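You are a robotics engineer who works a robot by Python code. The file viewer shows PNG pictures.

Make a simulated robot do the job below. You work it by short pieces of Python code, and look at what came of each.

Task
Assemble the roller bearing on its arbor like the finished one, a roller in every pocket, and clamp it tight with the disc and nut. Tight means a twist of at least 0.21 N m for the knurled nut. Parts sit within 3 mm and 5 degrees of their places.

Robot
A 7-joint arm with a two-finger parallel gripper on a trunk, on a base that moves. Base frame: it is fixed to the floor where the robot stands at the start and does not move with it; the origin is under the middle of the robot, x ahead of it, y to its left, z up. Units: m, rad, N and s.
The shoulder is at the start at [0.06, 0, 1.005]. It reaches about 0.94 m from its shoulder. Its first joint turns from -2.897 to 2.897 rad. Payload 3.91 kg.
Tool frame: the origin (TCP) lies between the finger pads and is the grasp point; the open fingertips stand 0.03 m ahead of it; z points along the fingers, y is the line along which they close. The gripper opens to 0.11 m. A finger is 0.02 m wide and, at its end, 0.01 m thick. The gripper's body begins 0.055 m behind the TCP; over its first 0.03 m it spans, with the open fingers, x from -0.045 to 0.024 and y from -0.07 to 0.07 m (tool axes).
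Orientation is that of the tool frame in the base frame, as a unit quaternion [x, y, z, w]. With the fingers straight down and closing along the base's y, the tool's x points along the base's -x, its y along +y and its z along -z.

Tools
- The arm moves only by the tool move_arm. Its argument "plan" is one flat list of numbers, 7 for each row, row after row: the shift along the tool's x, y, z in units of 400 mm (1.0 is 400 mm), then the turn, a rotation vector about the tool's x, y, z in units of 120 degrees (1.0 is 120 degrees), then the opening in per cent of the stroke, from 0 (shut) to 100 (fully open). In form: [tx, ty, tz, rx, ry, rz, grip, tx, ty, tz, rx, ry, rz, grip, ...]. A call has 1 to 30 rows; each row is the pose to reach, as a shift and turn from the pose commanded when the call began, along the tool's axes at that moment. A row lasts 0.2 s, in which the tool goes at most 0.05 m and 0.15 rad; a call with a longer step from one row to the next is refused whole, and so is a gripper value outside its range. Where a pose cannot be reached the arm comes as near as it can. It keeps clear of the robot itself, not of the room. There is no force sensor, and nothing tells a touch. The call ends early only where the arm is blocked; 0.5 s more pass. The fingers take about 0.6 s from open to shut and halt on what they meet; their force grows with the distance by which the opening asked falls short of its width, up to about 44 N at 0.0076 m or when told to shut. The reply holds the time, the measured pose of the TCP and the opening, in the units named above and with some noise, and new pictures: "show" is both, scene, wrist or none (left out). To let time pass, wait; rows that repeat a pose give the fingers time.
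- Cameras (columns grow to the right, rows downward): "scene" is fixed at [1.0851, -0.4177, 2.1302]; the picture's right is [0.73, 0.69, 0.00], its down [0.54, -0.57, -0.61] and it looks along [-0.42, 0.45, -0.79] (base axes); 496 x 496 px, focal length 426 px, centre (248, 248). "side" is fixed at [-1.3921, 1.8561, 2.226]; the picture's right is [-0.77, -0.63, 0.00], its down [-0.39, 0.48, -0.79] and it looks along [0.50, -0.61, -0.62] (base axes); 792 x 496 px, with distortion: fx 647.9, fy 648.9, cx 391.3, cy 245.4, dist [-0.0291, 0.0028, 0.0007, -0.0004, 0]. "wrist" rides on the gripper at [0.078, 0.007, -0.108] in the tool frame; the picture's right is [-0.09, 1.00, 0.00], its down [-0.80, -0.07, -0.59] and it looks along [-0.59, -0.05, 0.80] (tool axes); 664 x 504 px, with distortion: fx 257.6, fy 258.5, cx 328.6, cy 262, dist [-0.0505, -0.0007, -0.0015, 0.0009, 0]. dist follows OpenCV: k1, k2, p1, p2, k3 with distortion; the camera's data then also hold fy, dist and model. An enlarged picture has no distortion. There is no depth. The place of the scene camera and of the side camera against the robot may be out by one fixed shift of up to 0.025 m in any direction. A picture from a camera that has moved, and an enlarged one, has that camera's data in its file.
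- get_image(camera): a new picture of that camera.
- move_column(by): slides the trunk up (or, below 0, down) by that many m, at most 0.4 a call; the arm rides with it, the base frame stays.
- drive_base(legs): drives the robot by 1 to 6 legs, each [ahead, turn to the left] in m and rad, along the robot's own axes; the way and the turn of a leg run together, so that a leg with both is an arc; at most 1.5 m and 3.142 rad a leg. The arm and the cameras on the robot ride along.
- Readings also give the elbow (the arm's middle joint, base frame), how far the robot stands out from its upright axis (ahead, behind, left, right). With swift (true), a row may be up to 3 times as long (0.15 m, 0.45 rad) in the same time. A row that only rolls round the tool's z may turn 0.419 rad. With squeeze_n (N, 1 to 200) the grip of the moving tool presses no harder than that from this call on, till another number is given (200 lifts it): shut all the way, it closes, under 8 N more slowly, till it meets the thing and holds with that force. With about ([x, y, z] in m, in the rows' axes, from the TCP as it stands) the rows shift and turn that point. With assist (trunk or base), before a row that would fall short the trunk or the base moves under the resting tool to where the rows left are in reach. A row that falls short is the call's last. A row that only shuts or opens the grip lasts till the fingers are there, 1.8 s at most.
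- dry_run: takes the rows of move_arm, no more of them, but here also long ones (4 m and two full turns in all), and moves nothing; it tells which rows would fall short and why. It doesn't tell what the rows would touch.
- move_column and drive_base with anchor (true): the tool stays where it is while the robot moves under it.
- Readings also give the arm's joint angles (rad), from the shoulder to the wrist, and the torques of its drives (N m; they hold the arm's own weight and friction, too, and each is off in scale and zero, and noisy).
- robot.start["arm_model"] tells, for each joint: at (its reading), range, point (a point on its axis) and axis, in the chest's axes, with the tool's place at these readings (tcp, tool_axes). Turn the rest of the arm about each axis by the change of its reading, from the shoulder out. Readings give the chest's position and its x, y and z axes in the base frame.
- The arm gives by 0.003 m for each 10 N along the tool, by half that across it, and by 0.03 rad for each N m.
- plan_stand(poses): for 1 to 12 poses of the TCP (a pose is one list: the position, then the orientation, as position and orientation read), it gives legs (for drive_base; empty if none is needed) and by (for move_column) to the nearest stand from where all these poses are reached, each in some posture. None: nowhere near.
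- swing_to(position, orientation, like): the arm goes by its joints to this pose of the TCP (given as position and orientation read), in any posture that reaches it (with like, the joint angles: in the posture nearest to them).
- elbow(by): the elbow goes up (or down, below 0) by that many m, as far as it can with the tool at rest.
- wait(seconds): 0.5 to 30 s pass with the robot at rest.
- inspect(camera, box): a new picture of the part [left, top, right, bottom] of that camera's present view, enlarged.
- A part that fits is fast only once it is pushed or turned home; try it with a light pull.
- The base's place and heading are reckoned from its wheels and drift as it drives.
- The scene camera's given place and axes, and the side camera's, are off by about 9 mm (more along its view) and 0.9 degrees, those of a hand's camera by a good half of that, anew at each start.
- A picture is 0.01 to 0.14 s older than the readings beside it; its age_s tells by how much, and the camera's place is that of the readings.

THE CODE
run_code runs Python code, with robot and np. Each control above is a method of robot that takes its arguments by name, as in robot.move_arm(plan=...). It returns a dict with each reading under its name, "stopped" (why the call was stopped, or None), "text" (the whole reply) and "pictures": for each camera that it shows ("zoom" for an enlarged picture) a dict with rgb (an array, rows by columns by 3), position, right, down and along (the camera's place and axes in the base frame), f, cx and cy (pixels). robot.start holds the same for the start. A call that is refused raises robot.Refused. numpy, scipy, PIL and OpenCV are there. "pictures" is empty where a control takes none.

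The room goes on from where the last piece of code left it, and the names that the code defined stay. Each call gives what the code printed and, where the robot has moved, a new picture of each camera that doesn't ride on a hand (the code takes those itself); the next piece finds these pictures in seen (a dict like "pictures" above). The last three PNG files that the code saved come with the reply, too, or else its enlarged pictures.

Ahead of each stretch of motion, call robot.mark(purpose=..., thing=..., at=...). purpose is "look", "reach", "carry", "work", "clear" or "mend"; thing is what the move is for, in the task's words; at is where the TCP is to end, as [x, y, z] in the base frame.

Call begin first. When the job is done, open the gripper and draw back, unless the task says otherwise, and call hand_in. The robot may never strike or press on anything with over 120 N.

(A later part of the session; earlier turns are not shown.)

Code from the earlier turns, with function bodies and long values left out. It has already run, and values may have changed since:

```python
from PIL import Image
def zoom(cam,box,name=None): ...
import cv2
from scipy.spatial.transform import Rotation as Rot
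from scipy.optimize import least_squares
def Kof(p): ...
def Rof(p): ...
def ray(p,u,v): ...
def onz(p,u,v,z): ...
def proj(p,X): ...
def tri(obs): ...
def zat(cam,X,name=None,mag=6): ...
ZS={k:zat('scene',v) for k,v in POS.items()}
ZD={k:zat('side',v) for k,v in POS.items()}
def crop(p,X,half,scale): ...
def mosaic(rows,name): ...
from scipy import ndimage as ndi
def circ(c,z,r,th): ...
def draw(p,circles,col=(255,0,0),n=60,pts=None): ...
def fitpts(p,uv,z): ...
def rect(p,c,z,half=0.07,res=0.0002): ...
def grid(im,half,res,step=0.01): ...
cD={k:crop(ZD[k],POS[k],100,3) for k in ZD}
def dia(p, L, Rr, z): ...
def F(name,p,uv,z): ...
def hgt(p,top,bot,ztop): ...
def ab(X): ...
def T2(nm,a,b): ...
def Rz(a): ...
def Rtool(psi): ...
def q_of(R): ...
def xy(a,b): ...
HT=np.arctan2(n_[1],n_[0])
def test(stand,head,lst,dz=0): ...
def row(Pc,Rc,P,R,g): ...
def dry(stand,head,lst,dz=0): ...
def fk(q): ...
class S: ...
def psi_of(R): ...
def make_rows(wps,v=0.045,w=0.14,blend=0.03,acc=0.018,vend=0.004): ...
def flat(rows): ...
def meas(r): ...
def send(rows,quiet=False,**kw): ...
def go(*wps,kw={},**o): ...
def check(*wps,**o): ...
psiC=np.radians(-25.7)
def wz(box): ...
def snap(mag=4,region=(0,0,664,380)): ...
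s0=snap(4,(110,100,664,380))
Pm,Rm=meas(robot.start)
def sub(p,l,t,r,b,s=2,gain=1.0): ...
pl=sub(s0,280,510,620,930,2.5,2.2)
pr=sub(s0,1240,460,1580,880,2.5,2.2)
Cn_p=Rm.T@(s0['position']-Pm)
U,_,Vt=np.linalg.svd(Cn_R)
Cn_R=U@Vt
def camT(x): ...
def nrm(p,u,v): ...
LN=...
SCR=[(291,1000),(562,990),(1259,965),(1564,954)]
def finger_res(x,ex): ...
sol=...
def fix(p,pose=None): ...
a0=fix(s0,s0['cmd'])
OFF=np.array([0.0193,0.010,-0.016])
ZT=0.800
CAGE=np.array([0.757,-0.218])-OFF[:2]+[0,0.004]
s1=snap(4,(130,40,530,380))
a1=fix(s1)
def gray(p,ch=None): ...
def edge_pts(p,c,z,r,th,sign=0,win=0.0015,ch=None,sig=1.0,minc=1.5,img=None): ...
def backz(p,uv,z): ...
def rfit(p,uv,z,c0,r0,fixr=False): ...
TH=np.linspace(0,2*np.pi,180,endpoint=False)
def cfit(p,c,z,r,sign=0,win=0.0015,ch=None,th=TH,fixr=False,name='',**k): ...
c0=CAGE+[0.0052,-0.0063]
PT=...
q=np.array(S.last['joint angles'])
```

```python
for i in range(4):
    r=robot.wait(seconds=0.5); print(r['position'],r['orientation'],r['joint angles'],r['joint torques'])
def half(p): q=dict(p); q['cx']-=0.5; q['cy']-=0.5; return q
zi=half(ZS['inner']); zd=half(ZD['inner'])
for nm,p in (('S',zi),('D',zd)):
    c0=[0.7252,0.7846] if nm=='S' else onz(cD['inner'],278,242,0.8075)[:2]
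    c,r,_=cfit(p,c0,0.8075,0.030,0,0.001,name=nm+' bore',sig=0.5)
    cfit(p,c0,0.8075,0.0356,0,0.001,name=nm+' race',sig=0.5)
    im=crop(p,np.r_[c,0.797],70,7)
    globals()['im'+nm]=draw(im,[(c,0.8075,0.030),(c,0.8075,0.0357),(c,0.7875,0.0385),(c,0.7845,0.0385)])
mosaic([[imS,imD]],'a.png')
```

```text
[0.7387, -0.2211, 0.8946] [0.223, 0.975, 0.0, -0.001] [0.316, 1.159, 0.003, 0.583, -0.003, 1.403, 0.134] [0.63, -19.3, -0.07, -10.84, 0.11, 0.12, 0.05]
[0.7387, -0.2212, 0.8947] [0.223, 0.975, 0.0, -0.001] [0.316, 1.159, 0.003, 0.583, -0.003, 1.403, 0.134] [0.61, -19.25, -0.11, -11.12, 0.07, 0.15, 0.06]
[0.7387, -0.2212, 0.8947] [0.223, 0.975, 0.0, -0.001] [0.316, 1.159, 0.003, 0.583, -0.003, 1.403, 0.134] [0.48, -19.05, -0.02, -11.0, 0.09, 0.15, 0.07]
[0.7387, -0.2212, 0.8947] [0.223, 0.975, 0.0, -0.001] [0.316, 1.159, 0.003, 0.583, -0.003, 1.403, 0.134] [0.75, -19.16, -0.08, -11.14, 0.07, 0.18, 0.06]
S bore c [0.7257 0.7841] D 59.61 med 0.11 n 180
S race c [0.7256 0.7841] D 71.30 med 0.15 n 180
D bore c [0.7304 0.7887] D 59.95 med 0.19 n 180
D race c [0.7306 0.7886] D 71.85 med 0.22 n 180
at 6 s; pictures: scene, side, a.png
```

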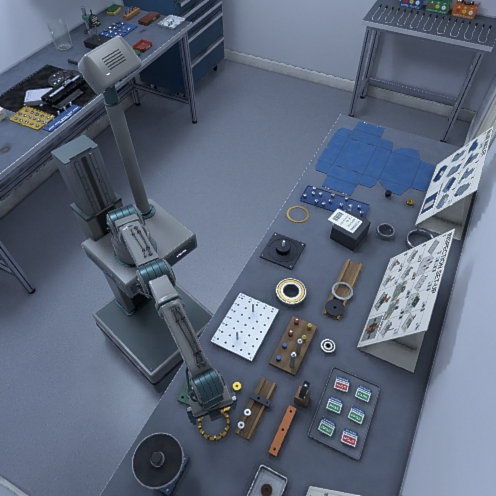

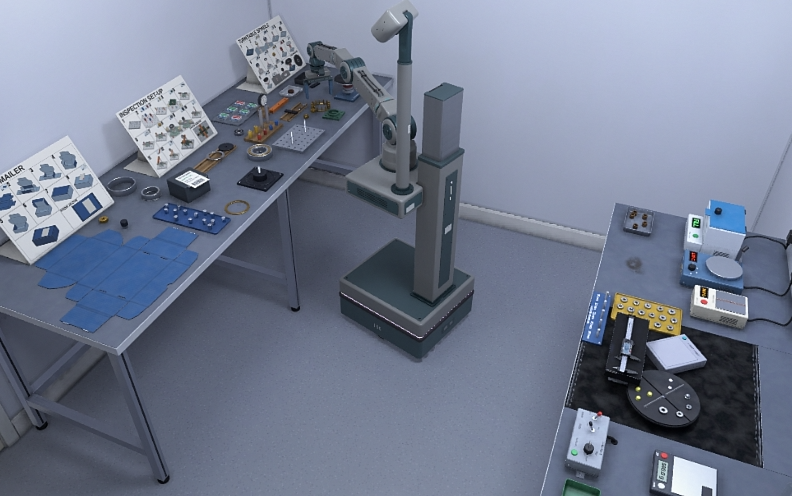

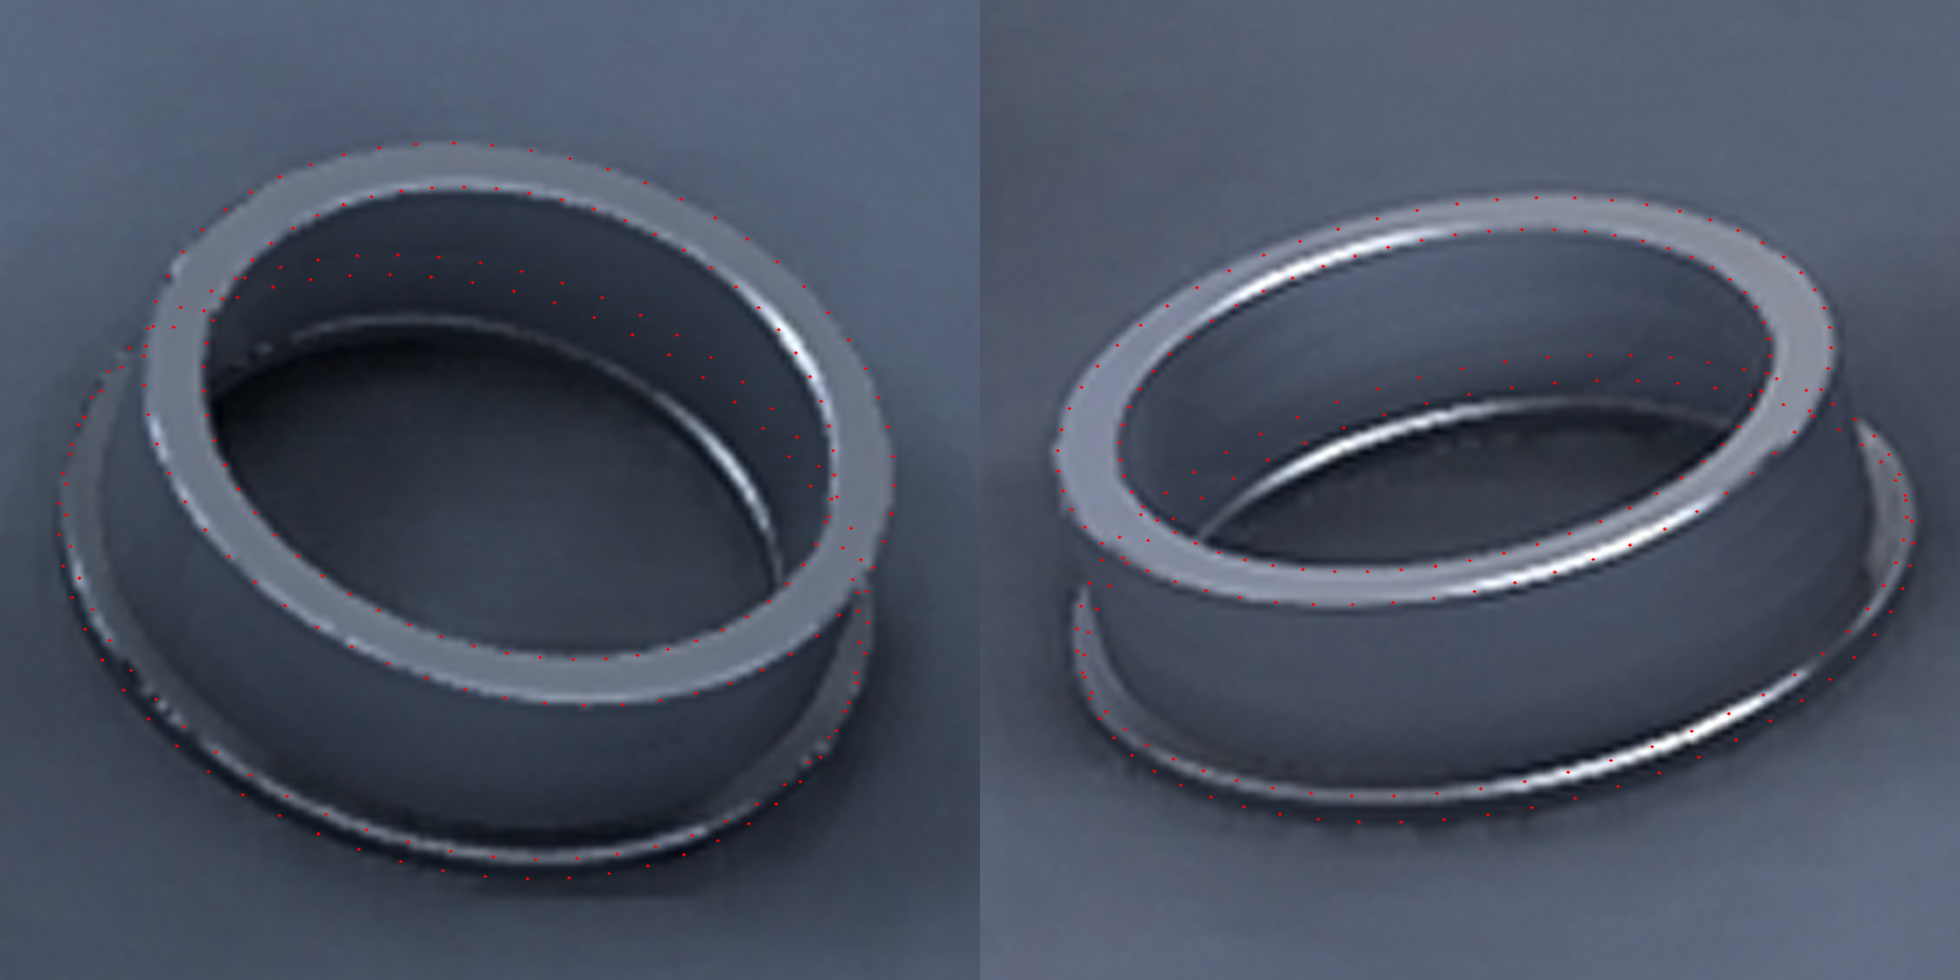

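```python
S.last=r
def err(): return meas(S.last)[0]-S.P
def pc(w): return w/0.11*100
def grip(g,n=1,**kw): return send([(S.P,S.R,g)]*n,**kw)
e=err(); tgt=np.array([0.7429,-0.2304,0.837])-e; psiC=np.radians(-25.95)
go(dict(p=tgt+[0,0,0.03],psi=psiC,b=0.015),dict(p=tgt,v=0.02))
print(meas(S.last)[0])
grip(0,squeeze_n=25)
s2=snap(4,(170,110,500,350)); a2=fix(s2)
Image.fromarray(s2['rgb']).save('a.png')
```

```text
Traceback (most recent call last):
  File "code25", line 6, in <module>
    e=err(); tgt=np.array([0.7429,-0.2304,0.837])-e; psiC=np.radians(-25.95)
  File "code25", line 3, in err
    def err(): return meas(S.last)[0]-S.P
                      ~~~~^^^^^^^^
  File "code18", line 54, in meas
    def meas(r): return np.array(r['position']),Rot.from_quat(r['orientation']).as_matrix()
                                 ~^^^^^^^^^^^^
IndexError: invalid index to scalar variable.
at 6 s; pictures: none, as the robot has not moved
```

```python
def rest(t=0.5):
    S.last=robot.wait(seconds=t); return S.last
def pc(w): return w/0.11*100
def grip(g,n=1,**kw): return send([(S.P,S.R,g)]*n,**kw)
rest()
e=err(); tgt=np.array([0.7429,-0.2304,0.837])-e; psiC=np.radians(-25.95)
go(dict(p=tgt+[0,0,0.03],psi=psiC,b=0.015),dict(p=tgt,v=0.02))
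print(meas(S.last)[0])
assert np.linalg.norm(meas(S.last)[0]-[0.7429,-0.2304,0.837])<0.003
grip(0,squeeze_n=25)
s2=snap(4,(170,110,500,350)); a2=fix(s2)
Image.fromarray(s2['rgb']).save('a.png')
```

```text
t=7.8 n 4 cmd [ 0.7419 -0.2332  0.8373] err mm [-1.3  1.1 -0.1] rot mrad [0.4 1.9 3.2] w 0.1099 q [0.328, 1.244, 0.002, 0.571, -0.003, 1.332, 0.12] tq [0.96, -19.69, -0.14, -10.96, 0.11, 0.07, 0.07] chest [0.0011, -0.0002, 1.0038] 
[ 0.7406 -0.2321  0.8372]
t=8.8 n 1 cmd [ 0.7419 -0.2332  0.8373] err mm [-0.9  1.3  0. ] rot mrad [-3.   4.8 -3.1] w 0.0937 q [0.328, 1.246, 0.0, 0.565, -0.003, 1.333, 0.129] tq [0.47, -18.89, -0.2, -11.03, -0.06, 0.01, 0.01] chest [0.001, -0.0002, 1.0038]
at 9 s; pictures: scene, side, a.png
```

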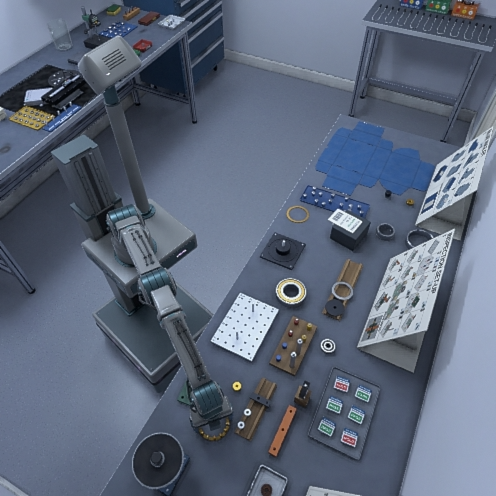

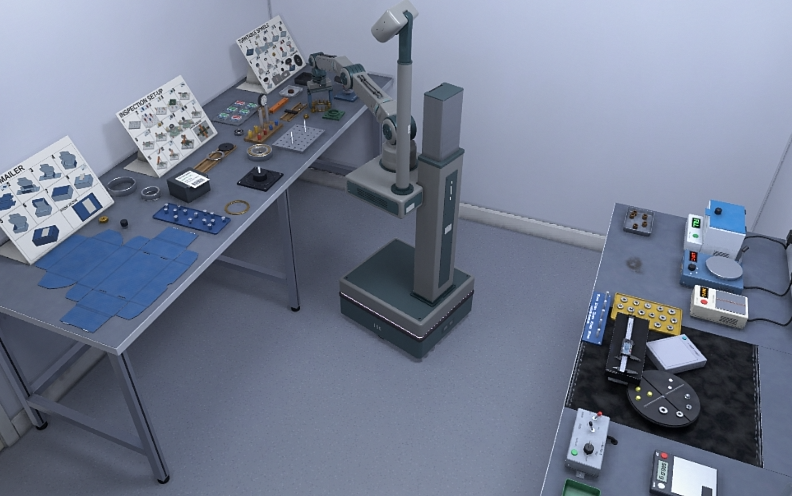

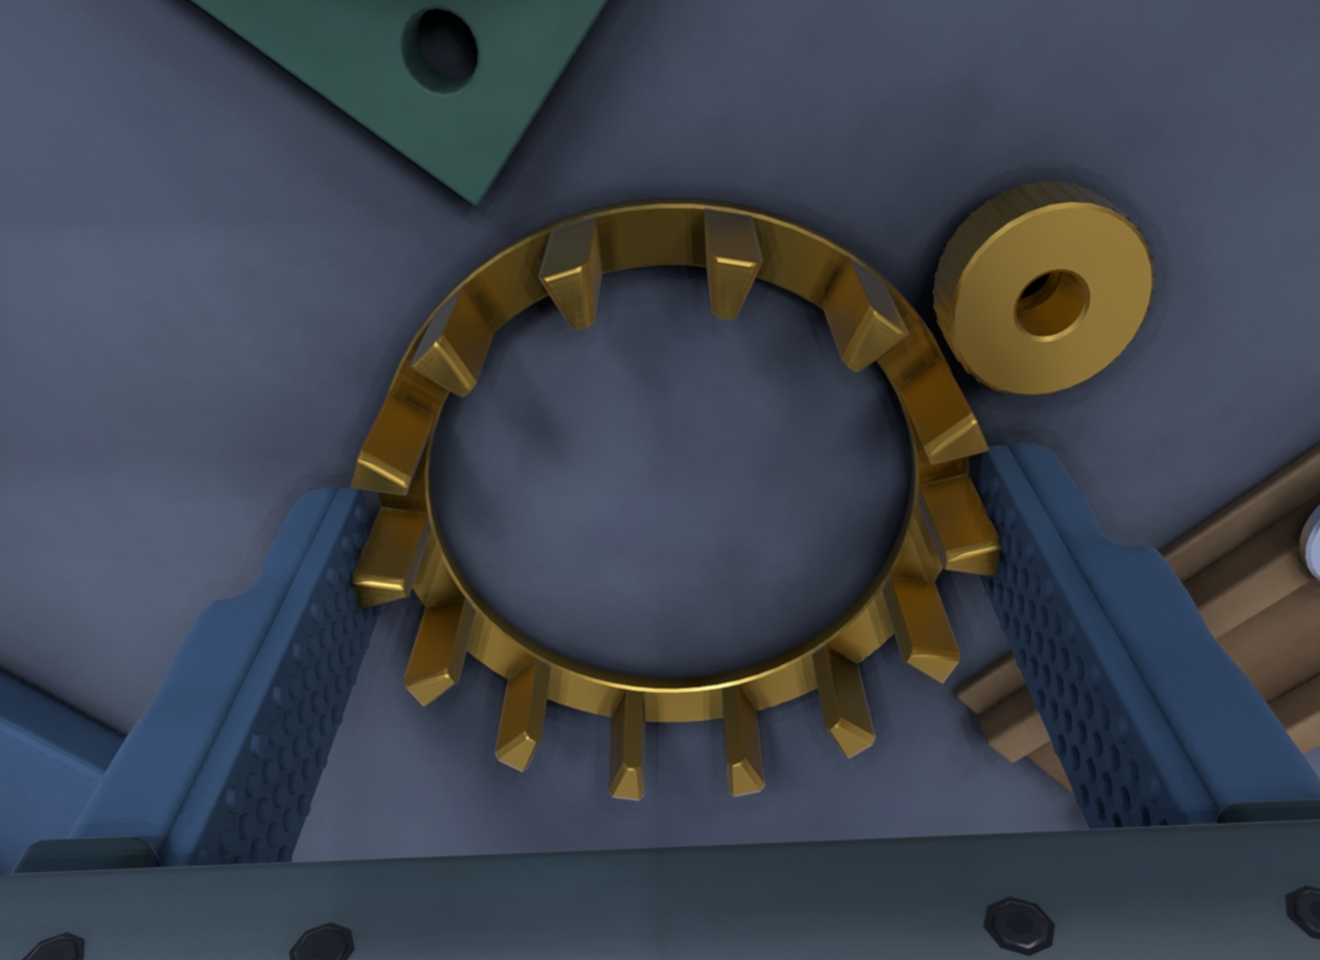

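```python
c_,r_,_=cfit(a2,[0.7429,-0.2304],0.803,0.039,1,0.003,ch='brass',name='cage ID',th=np.radians(np.arange(100,210,2)))
print(tri([(a1,648,442),(a2,478,205)]),tri([(a1,1067,520),(a2,1052,305)]))
ARB=np.array([0.4617,0.4158]); ZP=0.808
robot.mark(purpose='carry',thing='cage',at=[0.4617,0.4158,0.845])
go(dict(p=S.P+[0,0,0.07],b=0.04,v=0.03),dict(p=[0.54,0.03,0.99],psi=0,b=0.15),dict(p=[*ARB+[0.003,-0.02],0.95],psi=HT,b=0.04),dict(p=[*ARB,0.905],v=0.03))
rest()
s3=snap(4,(150,70,510,350)); a3=fix(s3); print(s3['meas'][0]-S.P)
Image.fromarray(s3['rgb']).save('a.png')
```

```text
cage ID c [ 0.7408 -0.2319] D 77.72 med 0.05 n 40
(array([ 0.688 , -0.2317,  0.7994]), [np.float64(0.0005709693681210607), np.float64(0.0005709693681210435)]) (array([ 0.7399, -0.1692,  0.8022]), [np.float64(0.00033538018397744366), np.float64(0.00033538018397749576)])
t=13.5 n 21 cmd [0.4617 0.4158 0.905 ] err mm [ 1.3 -0.6  1.9] rot mrad [-2.6  3.7 -0. ] w 0.0937 q [-0.607, 0.695, 0.295, 1.496, -0.225, 0.99, 0.677] tq [0.9, -15.63, 2.21, -10.05, 0.25, 0.13, 0.0] chest [0.001, 0.0, 1.0041] 
[ 0.0014 -0.0006  0.0021]
at 14 s; pictures: scene, side, a.png
```

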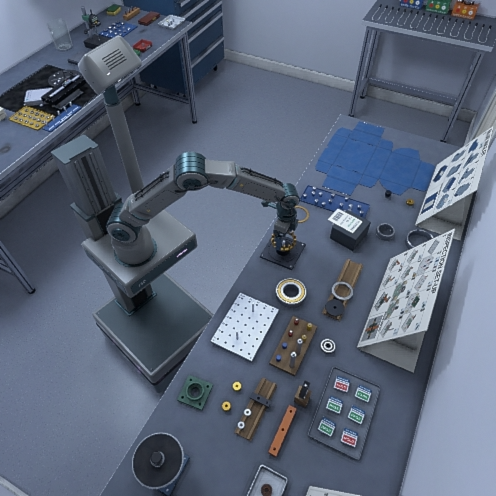

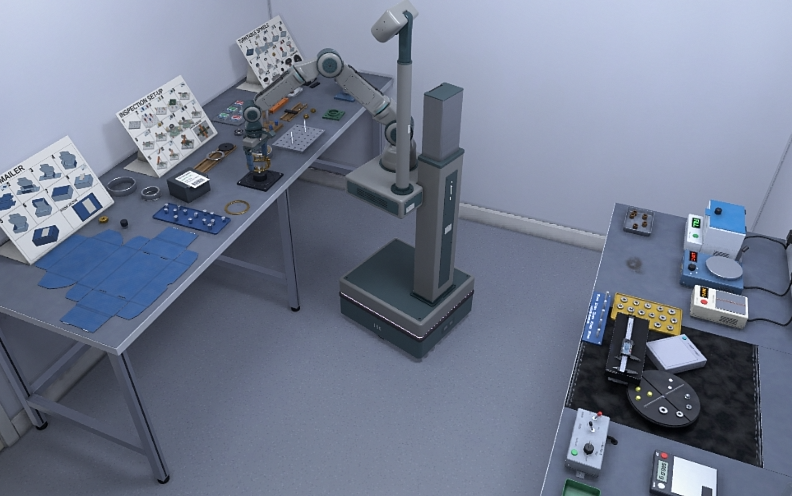

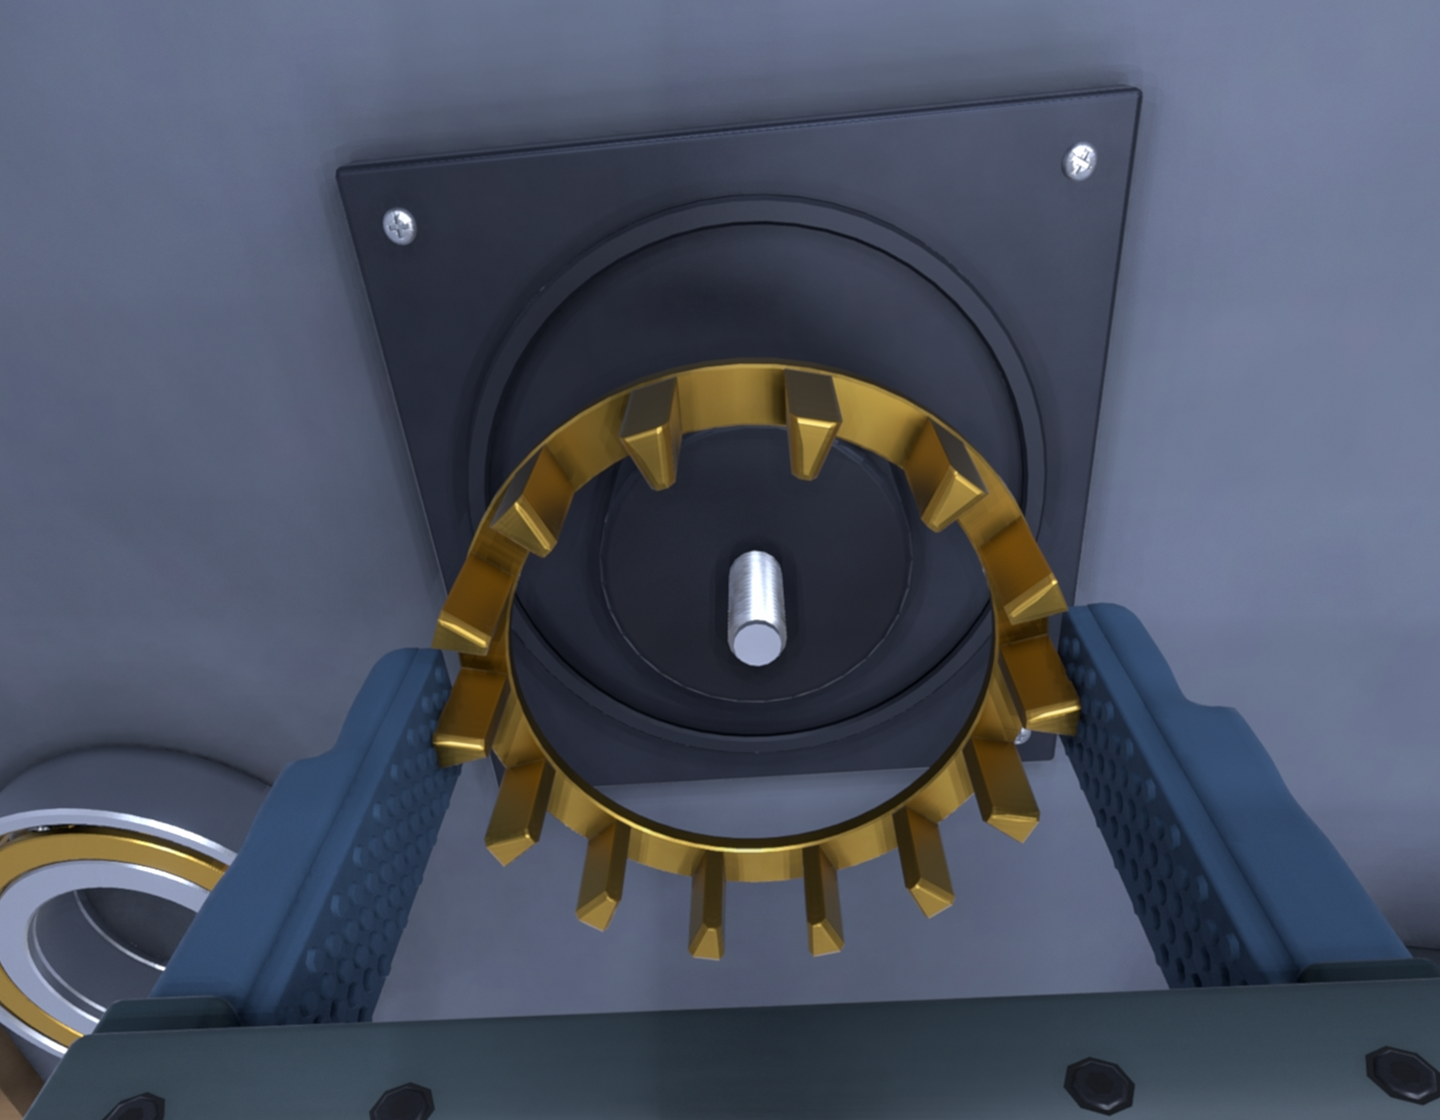

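```python
def blob(p,u,v,rad,thr=None):
    G=gray(p); u0,v0=int(u),int(v); sub_=G[max(v0-rad,0):v0+rad+1,max(u0-rad,0):u0+rad+1]
    t=thr or (np.percentile(sub_,20)*0.6+np.percentile(sub_,98)*0.4)
    m=ndi.binary_fill_holes(ndi.binary_closing(sub_>t,iterations=2)); lab,n=ndi.label(m)
    if n==0: return None
    k=np.argmax(ndi.sum(m,lab,range(1,n+1)))+1; y,x=ndi.center_of_mass(lab==k)
    return np.array([x+max(u0-rad,0),y+max(v0-rad,0)])
sc=[blob(a3,400,226,30),blob(a3,1080,161,30)]; print(sc)
for z in (0.807,0.809,0.811):
    P=backz(a3,np.array(sc),z); print(z,np.linalg.norm(P[0]-P[1]),P)
    C=backz(a3,np.array([(338,172),(1141,91),(1053,759)]),z-0.001); print(np.linalg.norm(C[0]-C[1]),np.linalg.norm(C[2]-C[1]),(C[0]+C[2])/2)
print('stud',[backz(a3,np.array([[757.5,644]]),z) for z in (0.861,0.863,0.865)])
print(tri([(a3,*sc[0]),(a0,1093,430)]),tri([(a3,*sc[1]),(a0,1389,330)]))
im=rect(a3,ARB,0.810,0.075,0.00015); Image.fromarray(grid(np.clip(im*1.8,0,255).astype(np.uint8),0.075,0.00015)).save('a.png')
zz=wz([300,170,400,246]); Image.fromarray(np.clip(zz['rgb']*1.5,0,255).astype(np.uint8)).save('b.png')
```

```text
[array([398.6116, 225.567 ]), array([1081.0132,  160.0029])]
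0.807 0.12240949316863856 [[0.4236 0.341  0.807 ]
 [0.3886 0.4583 0.807 ]]
0.14041495914493546 0.14039792910706858 [0.4645 0.4173 0.806 ]
0.809 0.1212408508202098 [[0.4232 0.3415 0.809 ]
 [0.3885 0.4577 0.809 ]]
0.13908078743486685 0.13906391921020608 [0.4637 0.417  0.808 ]
0.811 0.12007220847178096 [[0.4228 0.3421 0.811 ]
 [0.3884 0.4571 0.811 ]]
0.13774661572479813 0.1377299093133437 [0.4628 0.4168 0.81  ]
stud [array([[0.4652, 0.4171, 0.861 ]]), array([[0.4641, 0.4169, 0.863 ]]), array([[0.463 , 0.4166, 0.865 ]])]
(array([0.4232, 0.3412, 0.8064]), [np.float64(0.0005598425767237089), np.float64(0.0005598425767239661)]) (array([0.3889, 0.4588, 0.8041]), [np.float64(0.00042667031363059917), np.float64(0.0004266703136303277)])
at 14 s; pictures: a.png, b.png
```

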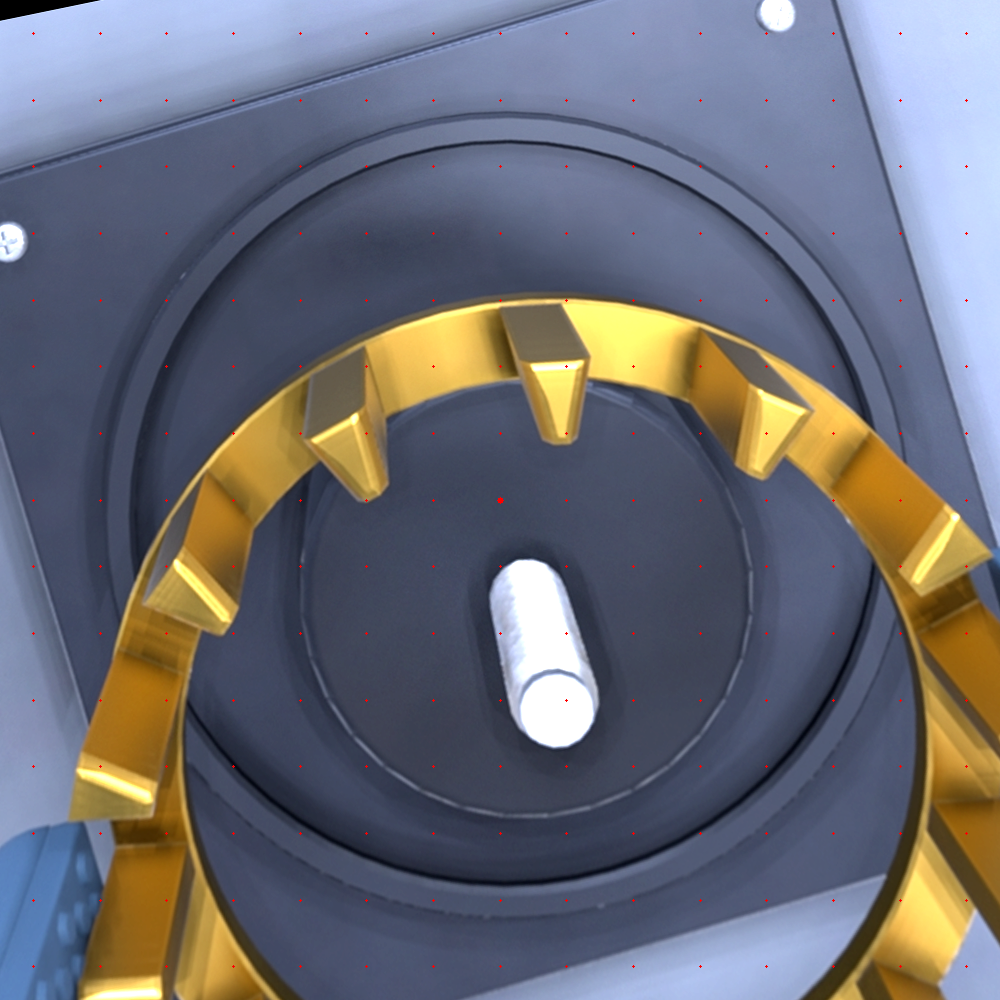

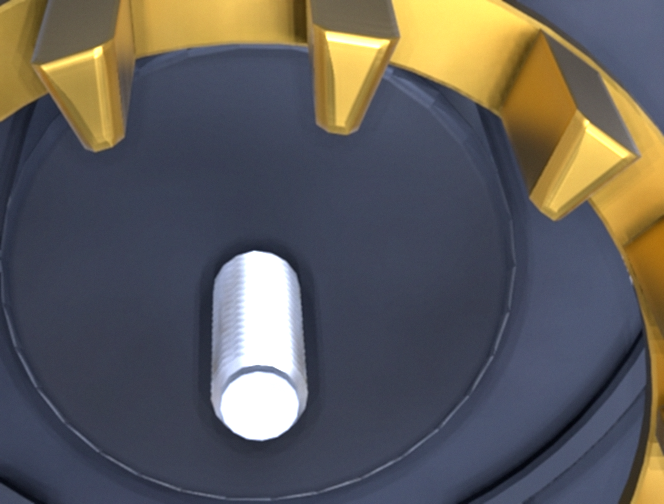

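```python
def tl(p): return fix(p,(np.zeros(3),Rtool(0)))
def poly_mask(p,uv,polys):
    keep=np.ones(len(uv),bool)
    for P in polys:
        for i,q in enumerate(uv):
            if cv2.pointPolygonTest(np.array(P,np.float32),(float(q[0]),float(q[1])),False)>=0: keep[i]=False
    return uv[keep]
def plane_pts(p,uv,c,R,h):
    """pixels -> part frame xy on the part's plane at height h"""
    d=np.c_[(uv[:,0]-p['cx'])/p['f'],(uv[:,1]-p['cy'])/p.get('fy',p['f']),np.ones(len(uv))]@Rof(p)@R
    o=R.T@(p['position']-c); return (o+d*((h-o[2])/d[:,2])[:,None])[:,:2]
def prongs(p,uv,z):
    P=backz(p,uv,z)[:,:2]; c=P.mean(0); an=np.arctan2(*(P-c).T[::-1]); return c,np.linalg.norm(P-c,axis=1).mean(),np.degrees(np.angle(np.exp(14j*an).sum())/14)
for nm,s in (('table',s2),('held',s3)):
    t=tl(s)
    for z in (-0.033,-0.034,-0.035):
        ci,ri,ui=cfit(t,[0,0],z,0.039,1,0.002,ch='brass',name='%s z=%.3f ID'%(nm,z),th=np.radians(np.arange(100,260,1.)))
        co,ro,uo=cfit(t,[0,0],z,0.0473,-1,0.002,ch='brass',name='%s OD'%nm)
t=tl(s3); Image.fromarray(draw(t,[(co,-0.035,ro),(ci,-0.035,ri)],n=120)).save('a.png')
cfit(a3,ARB+[0.002,0.001],0.810,0.0555,1,0.001,name='seat ID',minc=0.5)
cfit(a3,ARB+[0.002,0.001],0.810,0.060,0,0.001,name='seat OD',minc=0.5);
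```

```text
table z=-0.033 ID c [-0.0008  0.0001] D 77.03 med 0.05 n 134
table OD c [-0.0008  0.0001] D 93.42 med 0.05 n 130
table z=-0.034 ID c [-0.0002  0.0001] D 77.57 med 0.05 n 134
table OD c [-0.0002  0.0001] D 94.08 med 0.05 n 130
table z=-0.035 ID c [0.0004 0.    ] D 78.12 med 0.05 n 132
table OD c [0.0004 0.0001] D 94.74 med 0.05 n 129
held z=-0.033 ID c [-0.0009  0.0001] D 76.92 med 0.05 n 142
held OD c [-0.0009  0.0001] D 93.33 med 0.05 n 135
held z=-0.034 ID c [-0.0003  0.0001] D 77.47 med 0.05 n 142
held OD c [-0.0003  0.0001] D 93.98 med 0.05 n 135
held z=-0.035 ID c [0.0003 0.0001] D 78.01 med 0.04 n 142
held OD c [0.0003 0.    ] D 94.64 med 0.05 n 135
seat ID c [0.4636 0.4168] D 112.10 med 0.07 n 169
seat OD c [0.4643 0.4169] D 119.78 med 0.05 n 173
at 14 s; pictures: a.png
```

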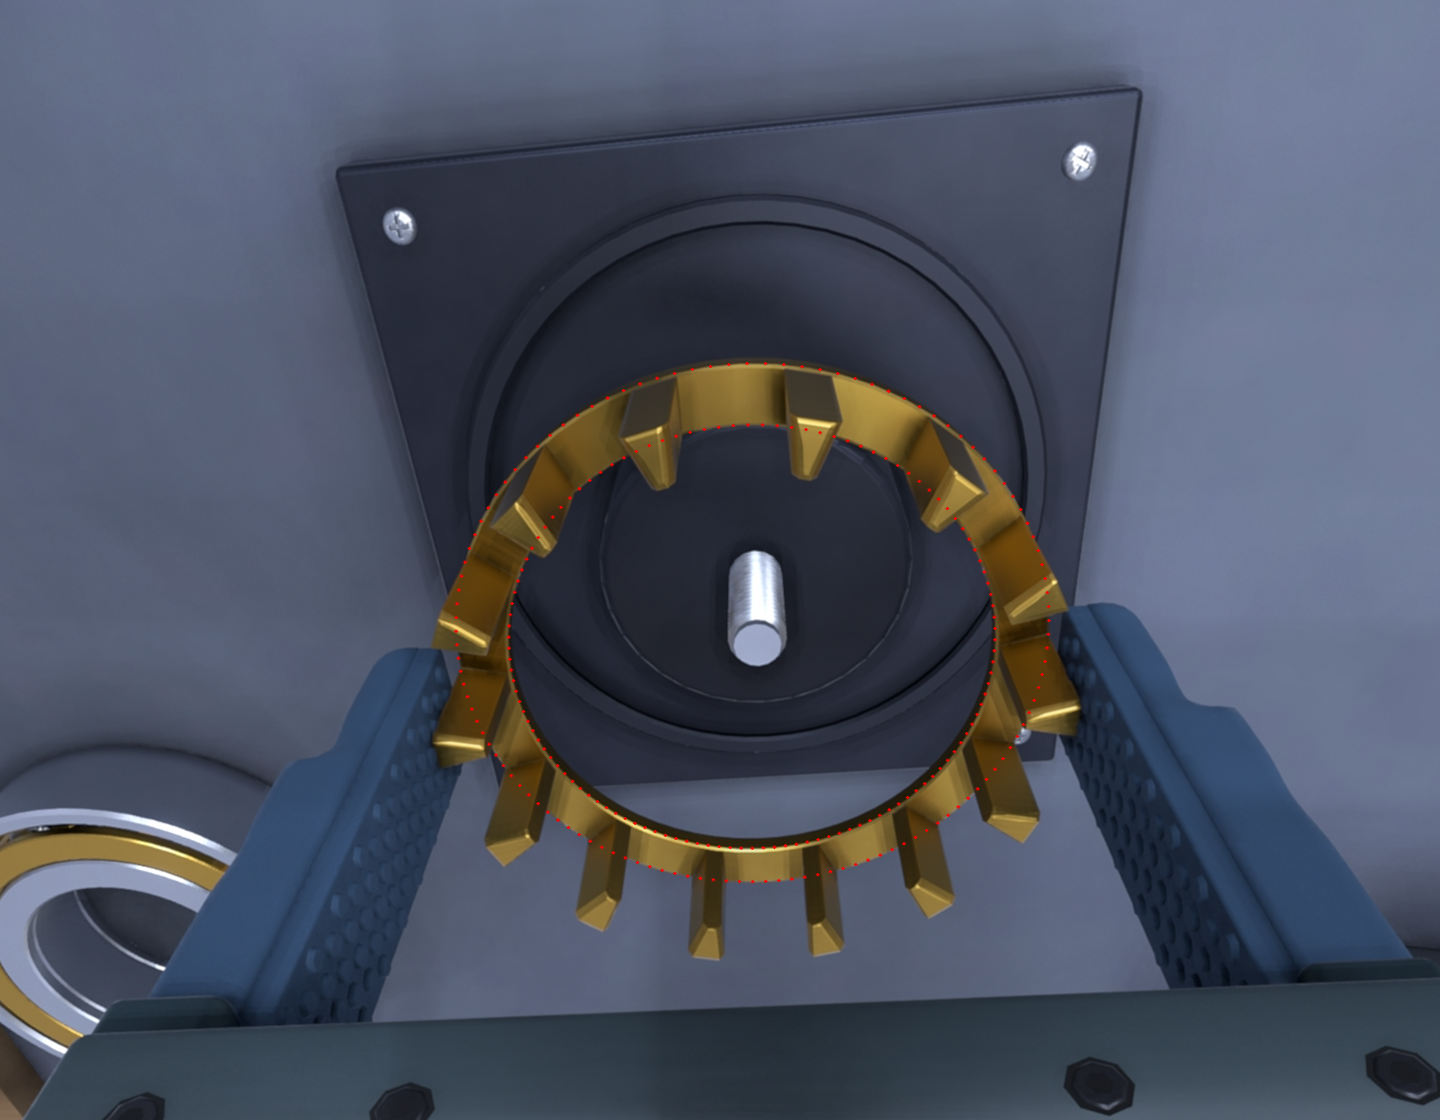

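```python
e=err(); tgt=np.array([0.4638,0.4169,0.850])-e
go(dict(p=tgt,v=0.02))
rest()
s4=snap(4,(110,70,550,350)); a4=fix(s4); print(s4['meas'][0],s4['meas'][0]-S.P)
Image.fromarray(s4['rgb']).save('a.png')
```

```text
t=15.1 n 4 cmd [0.4624 0.4175 0.8479] err mm [ 0.7 -1.6  0.4] rot mrad [-2.6  3.7 -2. ] w 0.0937 q [-0.623, 0.782, 0.271, 1.517, -0.248, 0.88, 0.693] tq [0.99, -14.64, 1.85, -9.29, 0.16, 0.36, 0.01] chest [0.0009, 0.0, 1.0042] 
[0.4631 0.4158 0.8483] [ 0.0007 -0.0017  0.0004]
at 16 s; pictures: scene, side, a.png
```

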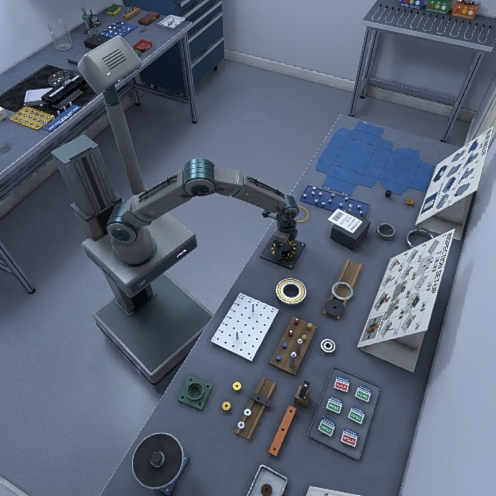

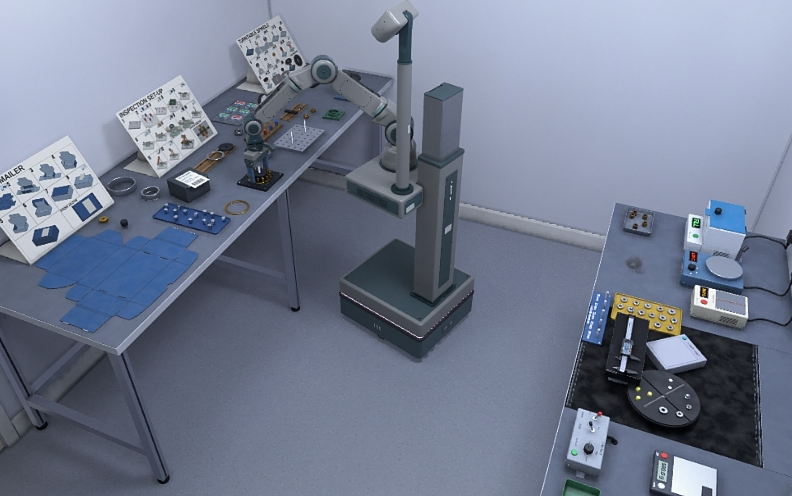

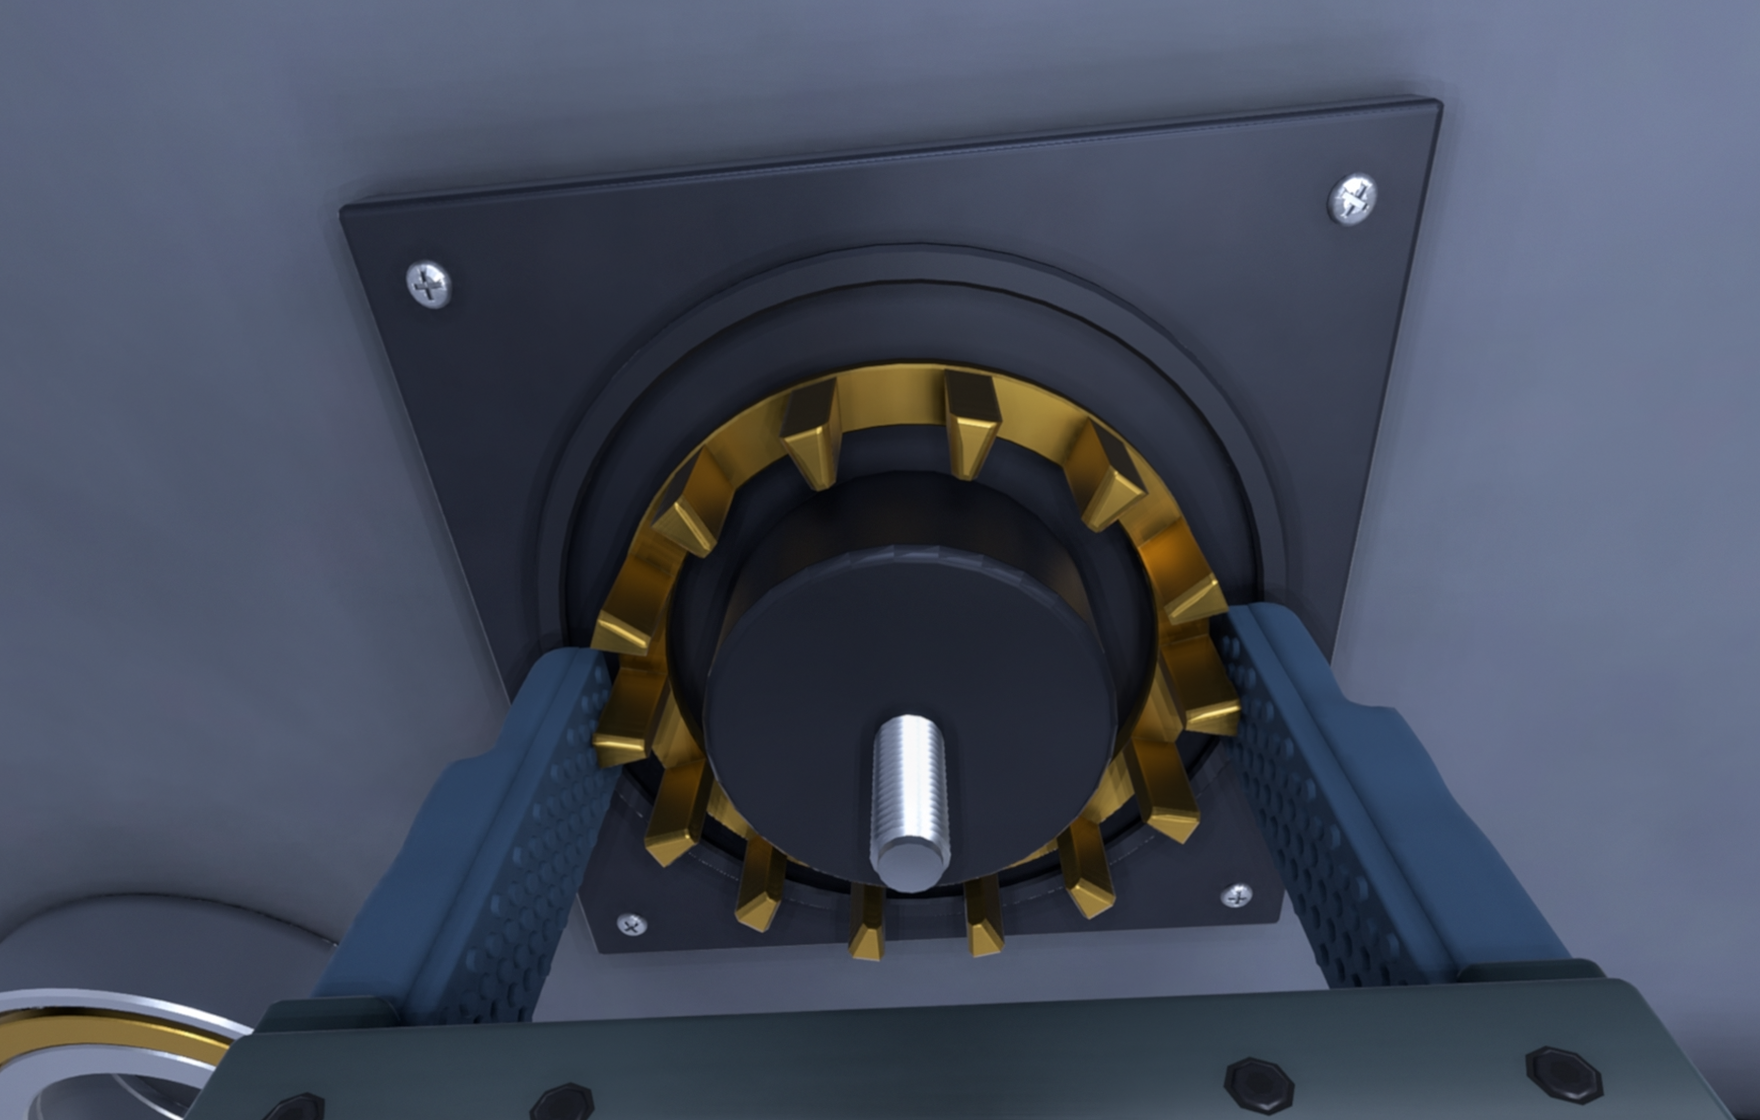

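```python
sc4=np.array([blob(a4,429,285,36),blob(a4,1352,199,38),blob(a4,1237,896,22),blob(a4,631,924,22)]); print(sc4)
for z in (0.806,0.807,0.808,0.809,0.811):
    P=backz(a4,sc4,z); P3=backz(a3,np.array(sc),z)
    print(z,P.mean(0),np.array([np.linalg.norm(P[i]-P[(i+1)%4]) for i in range(4)])*1e3,np.linalg.norm(P3[0]-P3[1])*1e3,(P[:2]-P3).mean(0)*1e3)
def square_pose(p,uv,pitch,x0,idx=(0,1,2,3)):
    M=np.array([[-1,-1,0],[-1,1,0],[1,1,0],[1,-1,0]])*pitch/2
    def f(x):
        R=Rot.from_rotvec([x[3],x[4],0]).as_matrix()@Rz(x[5]); return np.r_[(proj(p,x[:3]+M[list(idx)]@R.T)-uv).ravel(),x[3:5]/0.01*0.3]
    s=least_squares(f,x0); return s.x,s.fun
for pitch in (0.120,0.122): print(square_pose(a4,sc4,pitch,[0.463,0.416,0.808,0,0,HT]))
```

```text
[[ 427.5971  283.9284]
 [1354.5117  198.2457]
 [1237.0194  895.8664]
 [ 631.4848  924.9087]]
0.806 [0.4639 0.4158 0.806 ] [123.5424 123.1896 123.0862 122.9316] 122.99381434285293 [-1.3231 -1.4709  0.    ]
0.807 [0.4633 0.4157 0.807 ] [122.728  122.3775 122.2747 122.1211] 122.40949316863856 [-1.3626 -1.466   0.    ]
0.808 [0.4628 0.4155 0.808 ] [121.9136 121.5654 121.4633 121.3107] 121.82517199442414 [-1.4021 -1.4611  0.    ]
0.809 [0.4622 0.4154 0.809 ] [121.0991 120.7533 120.6519 120.5003] 121.2408508202098 [-1.4416 -1.4562  0.    ]
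0.811 [0.4611 0.4151 0.811 ] [119.4702 119.129  119.029  118.8795] 120.07220847178097 [-1.5206 -1.4464  0.    ]
(array([0.4617, 0.4152, 0.8101, 0.0009, 0.0046, 0.2895]), array([-0.0459, -0.0884, -0.0595,  0.1277,  0.1852, -0.0709, -0.027 ,  0.0018,  0.0267,  0.1372]))
(array([0.4631, 0.4156, 0.8076, 0.0009, 0.0046, 0.2895]), array([-0.0459, -0.0884, -0.0595,  0.1277,  0.1852, -0.0709, -0.027 ,  0.0018,  0.0267,  0.1372]))
at 16 s; pictures: none, as the robot has not moved
```

```python
for key in ('meas','cmd'):
    b1,b2,b3,b4,b0=[fix(s,s[key]) for s in (s1,s2,s3,s4,s0)]
    print(key)
    print(' green',backz(b1,np.array([[648,442.]]),0.808),backz(b2,np.array([[478,205.]]),0.808))
    print(' hole',backz(b1,np.array([[623.5,330.]]),0.808),backz(b2,np.array([[440,51.]]),0.808))
    for z in (0.806,0.808,0.810):
        P=backz(b4,sc4,z); P3=backz(b3,np.array(sc),z); P0_=backz(b0,np.array([(1093,430),(1389,330.)]),z)
        print(z,P.mean(0),np.linalg.norm(P[0]-P[1])*1e3,np.linalg.norm(P3[0]-P3[1])*1e3,np.linalg.norm(P0_[0]-P0_[1])*1e3,(P[:2]-P3).mean(0)*1e3,(P[:2]-P0_).mean(0)*1e3)
    print(square_pose(b4,sc4,0.1215,[0.463,0.416,0.808,0,0,HT])[0])
```

```text
meas
 green [[ 0.6874 -0.2293  0.808 ]] [[ 0.6863 -0.2296  0.808 ]]
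 hole [[ 0.6707 -0.2226  0.808 ]] [[ 0.6695 -0.223   0.808 ]]
0.806 [0.4639 0.4158 0.806 ] 123.54243346898026 122.99381434285293 121.22383057513899 [-1.3231 -1.4709  0.    ] [-1.0902 -1.7781  0.    ]
0.808 [0.4628 0.4155 0.808 ] 121.91355400105502 121.82517199442414 120.63469634613611 [-1.4021 -1.4611  0.    ] [-0.5557 -1.1871  0.    ]
0.81 [0.4617 0.4153 0.81  ] 120.28467453312977 120.65652964599535 120.0455621171332 [-1.4811 -1.4513  0.    ] [-0.0212 -0.5961  0.    ]
[0.4627 0.4155 0.8083 0.0009 0.0046 0.2895]
cmd
 green [[ 0.6867 -0.2322  0.808 ]] [[ 0.6873 -0.2309  0.808 ]]
 hole [[ 0.6699 -0.2254  0.808 ]] [[ 0.6705 -0.2244  0.808 ]]
0.806 [0.4632 0.4176 0.806 ] 123.00104764536505 121.61918597352232 121.04709030643815 [-0.6471 -0.468   0.    ] [-1.295   0.4377  0.    ]
0.808 [0.4621 0.4173 0.808 ] 121.37116205705647 120.44995130849274 120.45795607743518 [-0.7262 -0.4586  0.    ] [-0.7691  1.0241  0.    ]
0.81 [0.461  0.4171 0.81  ] 119.74127646874796 119.28071664346315 119.8688218484323 [-0.8053 -0.4491  0.    ] [-0.2431  1.6106  0.    ]
[0.4622 0.4173 0.8079 0.0034 0.0009 0.2915]
at 16 s; pictures: none, as the robot has not moved
```

```python
PITCH=0.122; HS=0.0006
t4=tl(s4); x,f_=square_pose(t4,sc4,PITCH,[0,0,-0.04,0,0,0]); print(x,f_)
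ci,ri,ui=cfit(t4,[0,0],-0.0352,0.039,1,0.001,ch='brass',name='ID',th=np.radians(np.arange(100,260,1.)))
co,ro,uo=cfit(t4,[0,0],-0.0352,0.0473,-1,0.001,ch='brass',name='OD')
zpl=x[2]-HS
im=np.clip(t4['rgb']*1.6,0,255).astype(np.uint8); tt=dict(t4,rgb=im)
Ra=Rot.from_rotvec([x[3],x[4],0]).as_matrix()
def draw3(p,c,R,circles,col=(255,0,0),n=90):
    im=np.ascontiguousarray(p['rgb'].copy()); th=np.linspace(0,2*np.pi,n,endpoint=False)
    for h,r in circles:
        for u,v in proj(p,c+circ([0,0],h,r,th)@R.T): cv2.circle(im,(int(round(u*16)),int(round(v*16))),16,col,-1,cv2.LINE_AA,4)
    return im
c3=np.r_[x[:2],zpl]
q=dict(tt); q=sub(tt,500,200,1320,940,2)
Image.fromarray(draw3(q,c3,Ra,[(0.002,0.0555),(0.002,0.0602),(0,0.0298),(0.026,0.0298),(0.027,0.005),(0.054,0.004)])).save('a.png')
```

```text
[ 0.0001 -0.0002 -0.0407  0.0035 -0.0001  0.0045] [-0.0497 -0.0857 -0.0546  0.1302  0.1827 -0.0775 -0.0265  0.0007  0.106  -0.0024]
ID c [0.0008 0.    ] D 79.04 med 0.05 n 143
OD c [0.0006 0.    ] D 95.04 med 0.06 n 116
at 16 s; pictures: a.png
```

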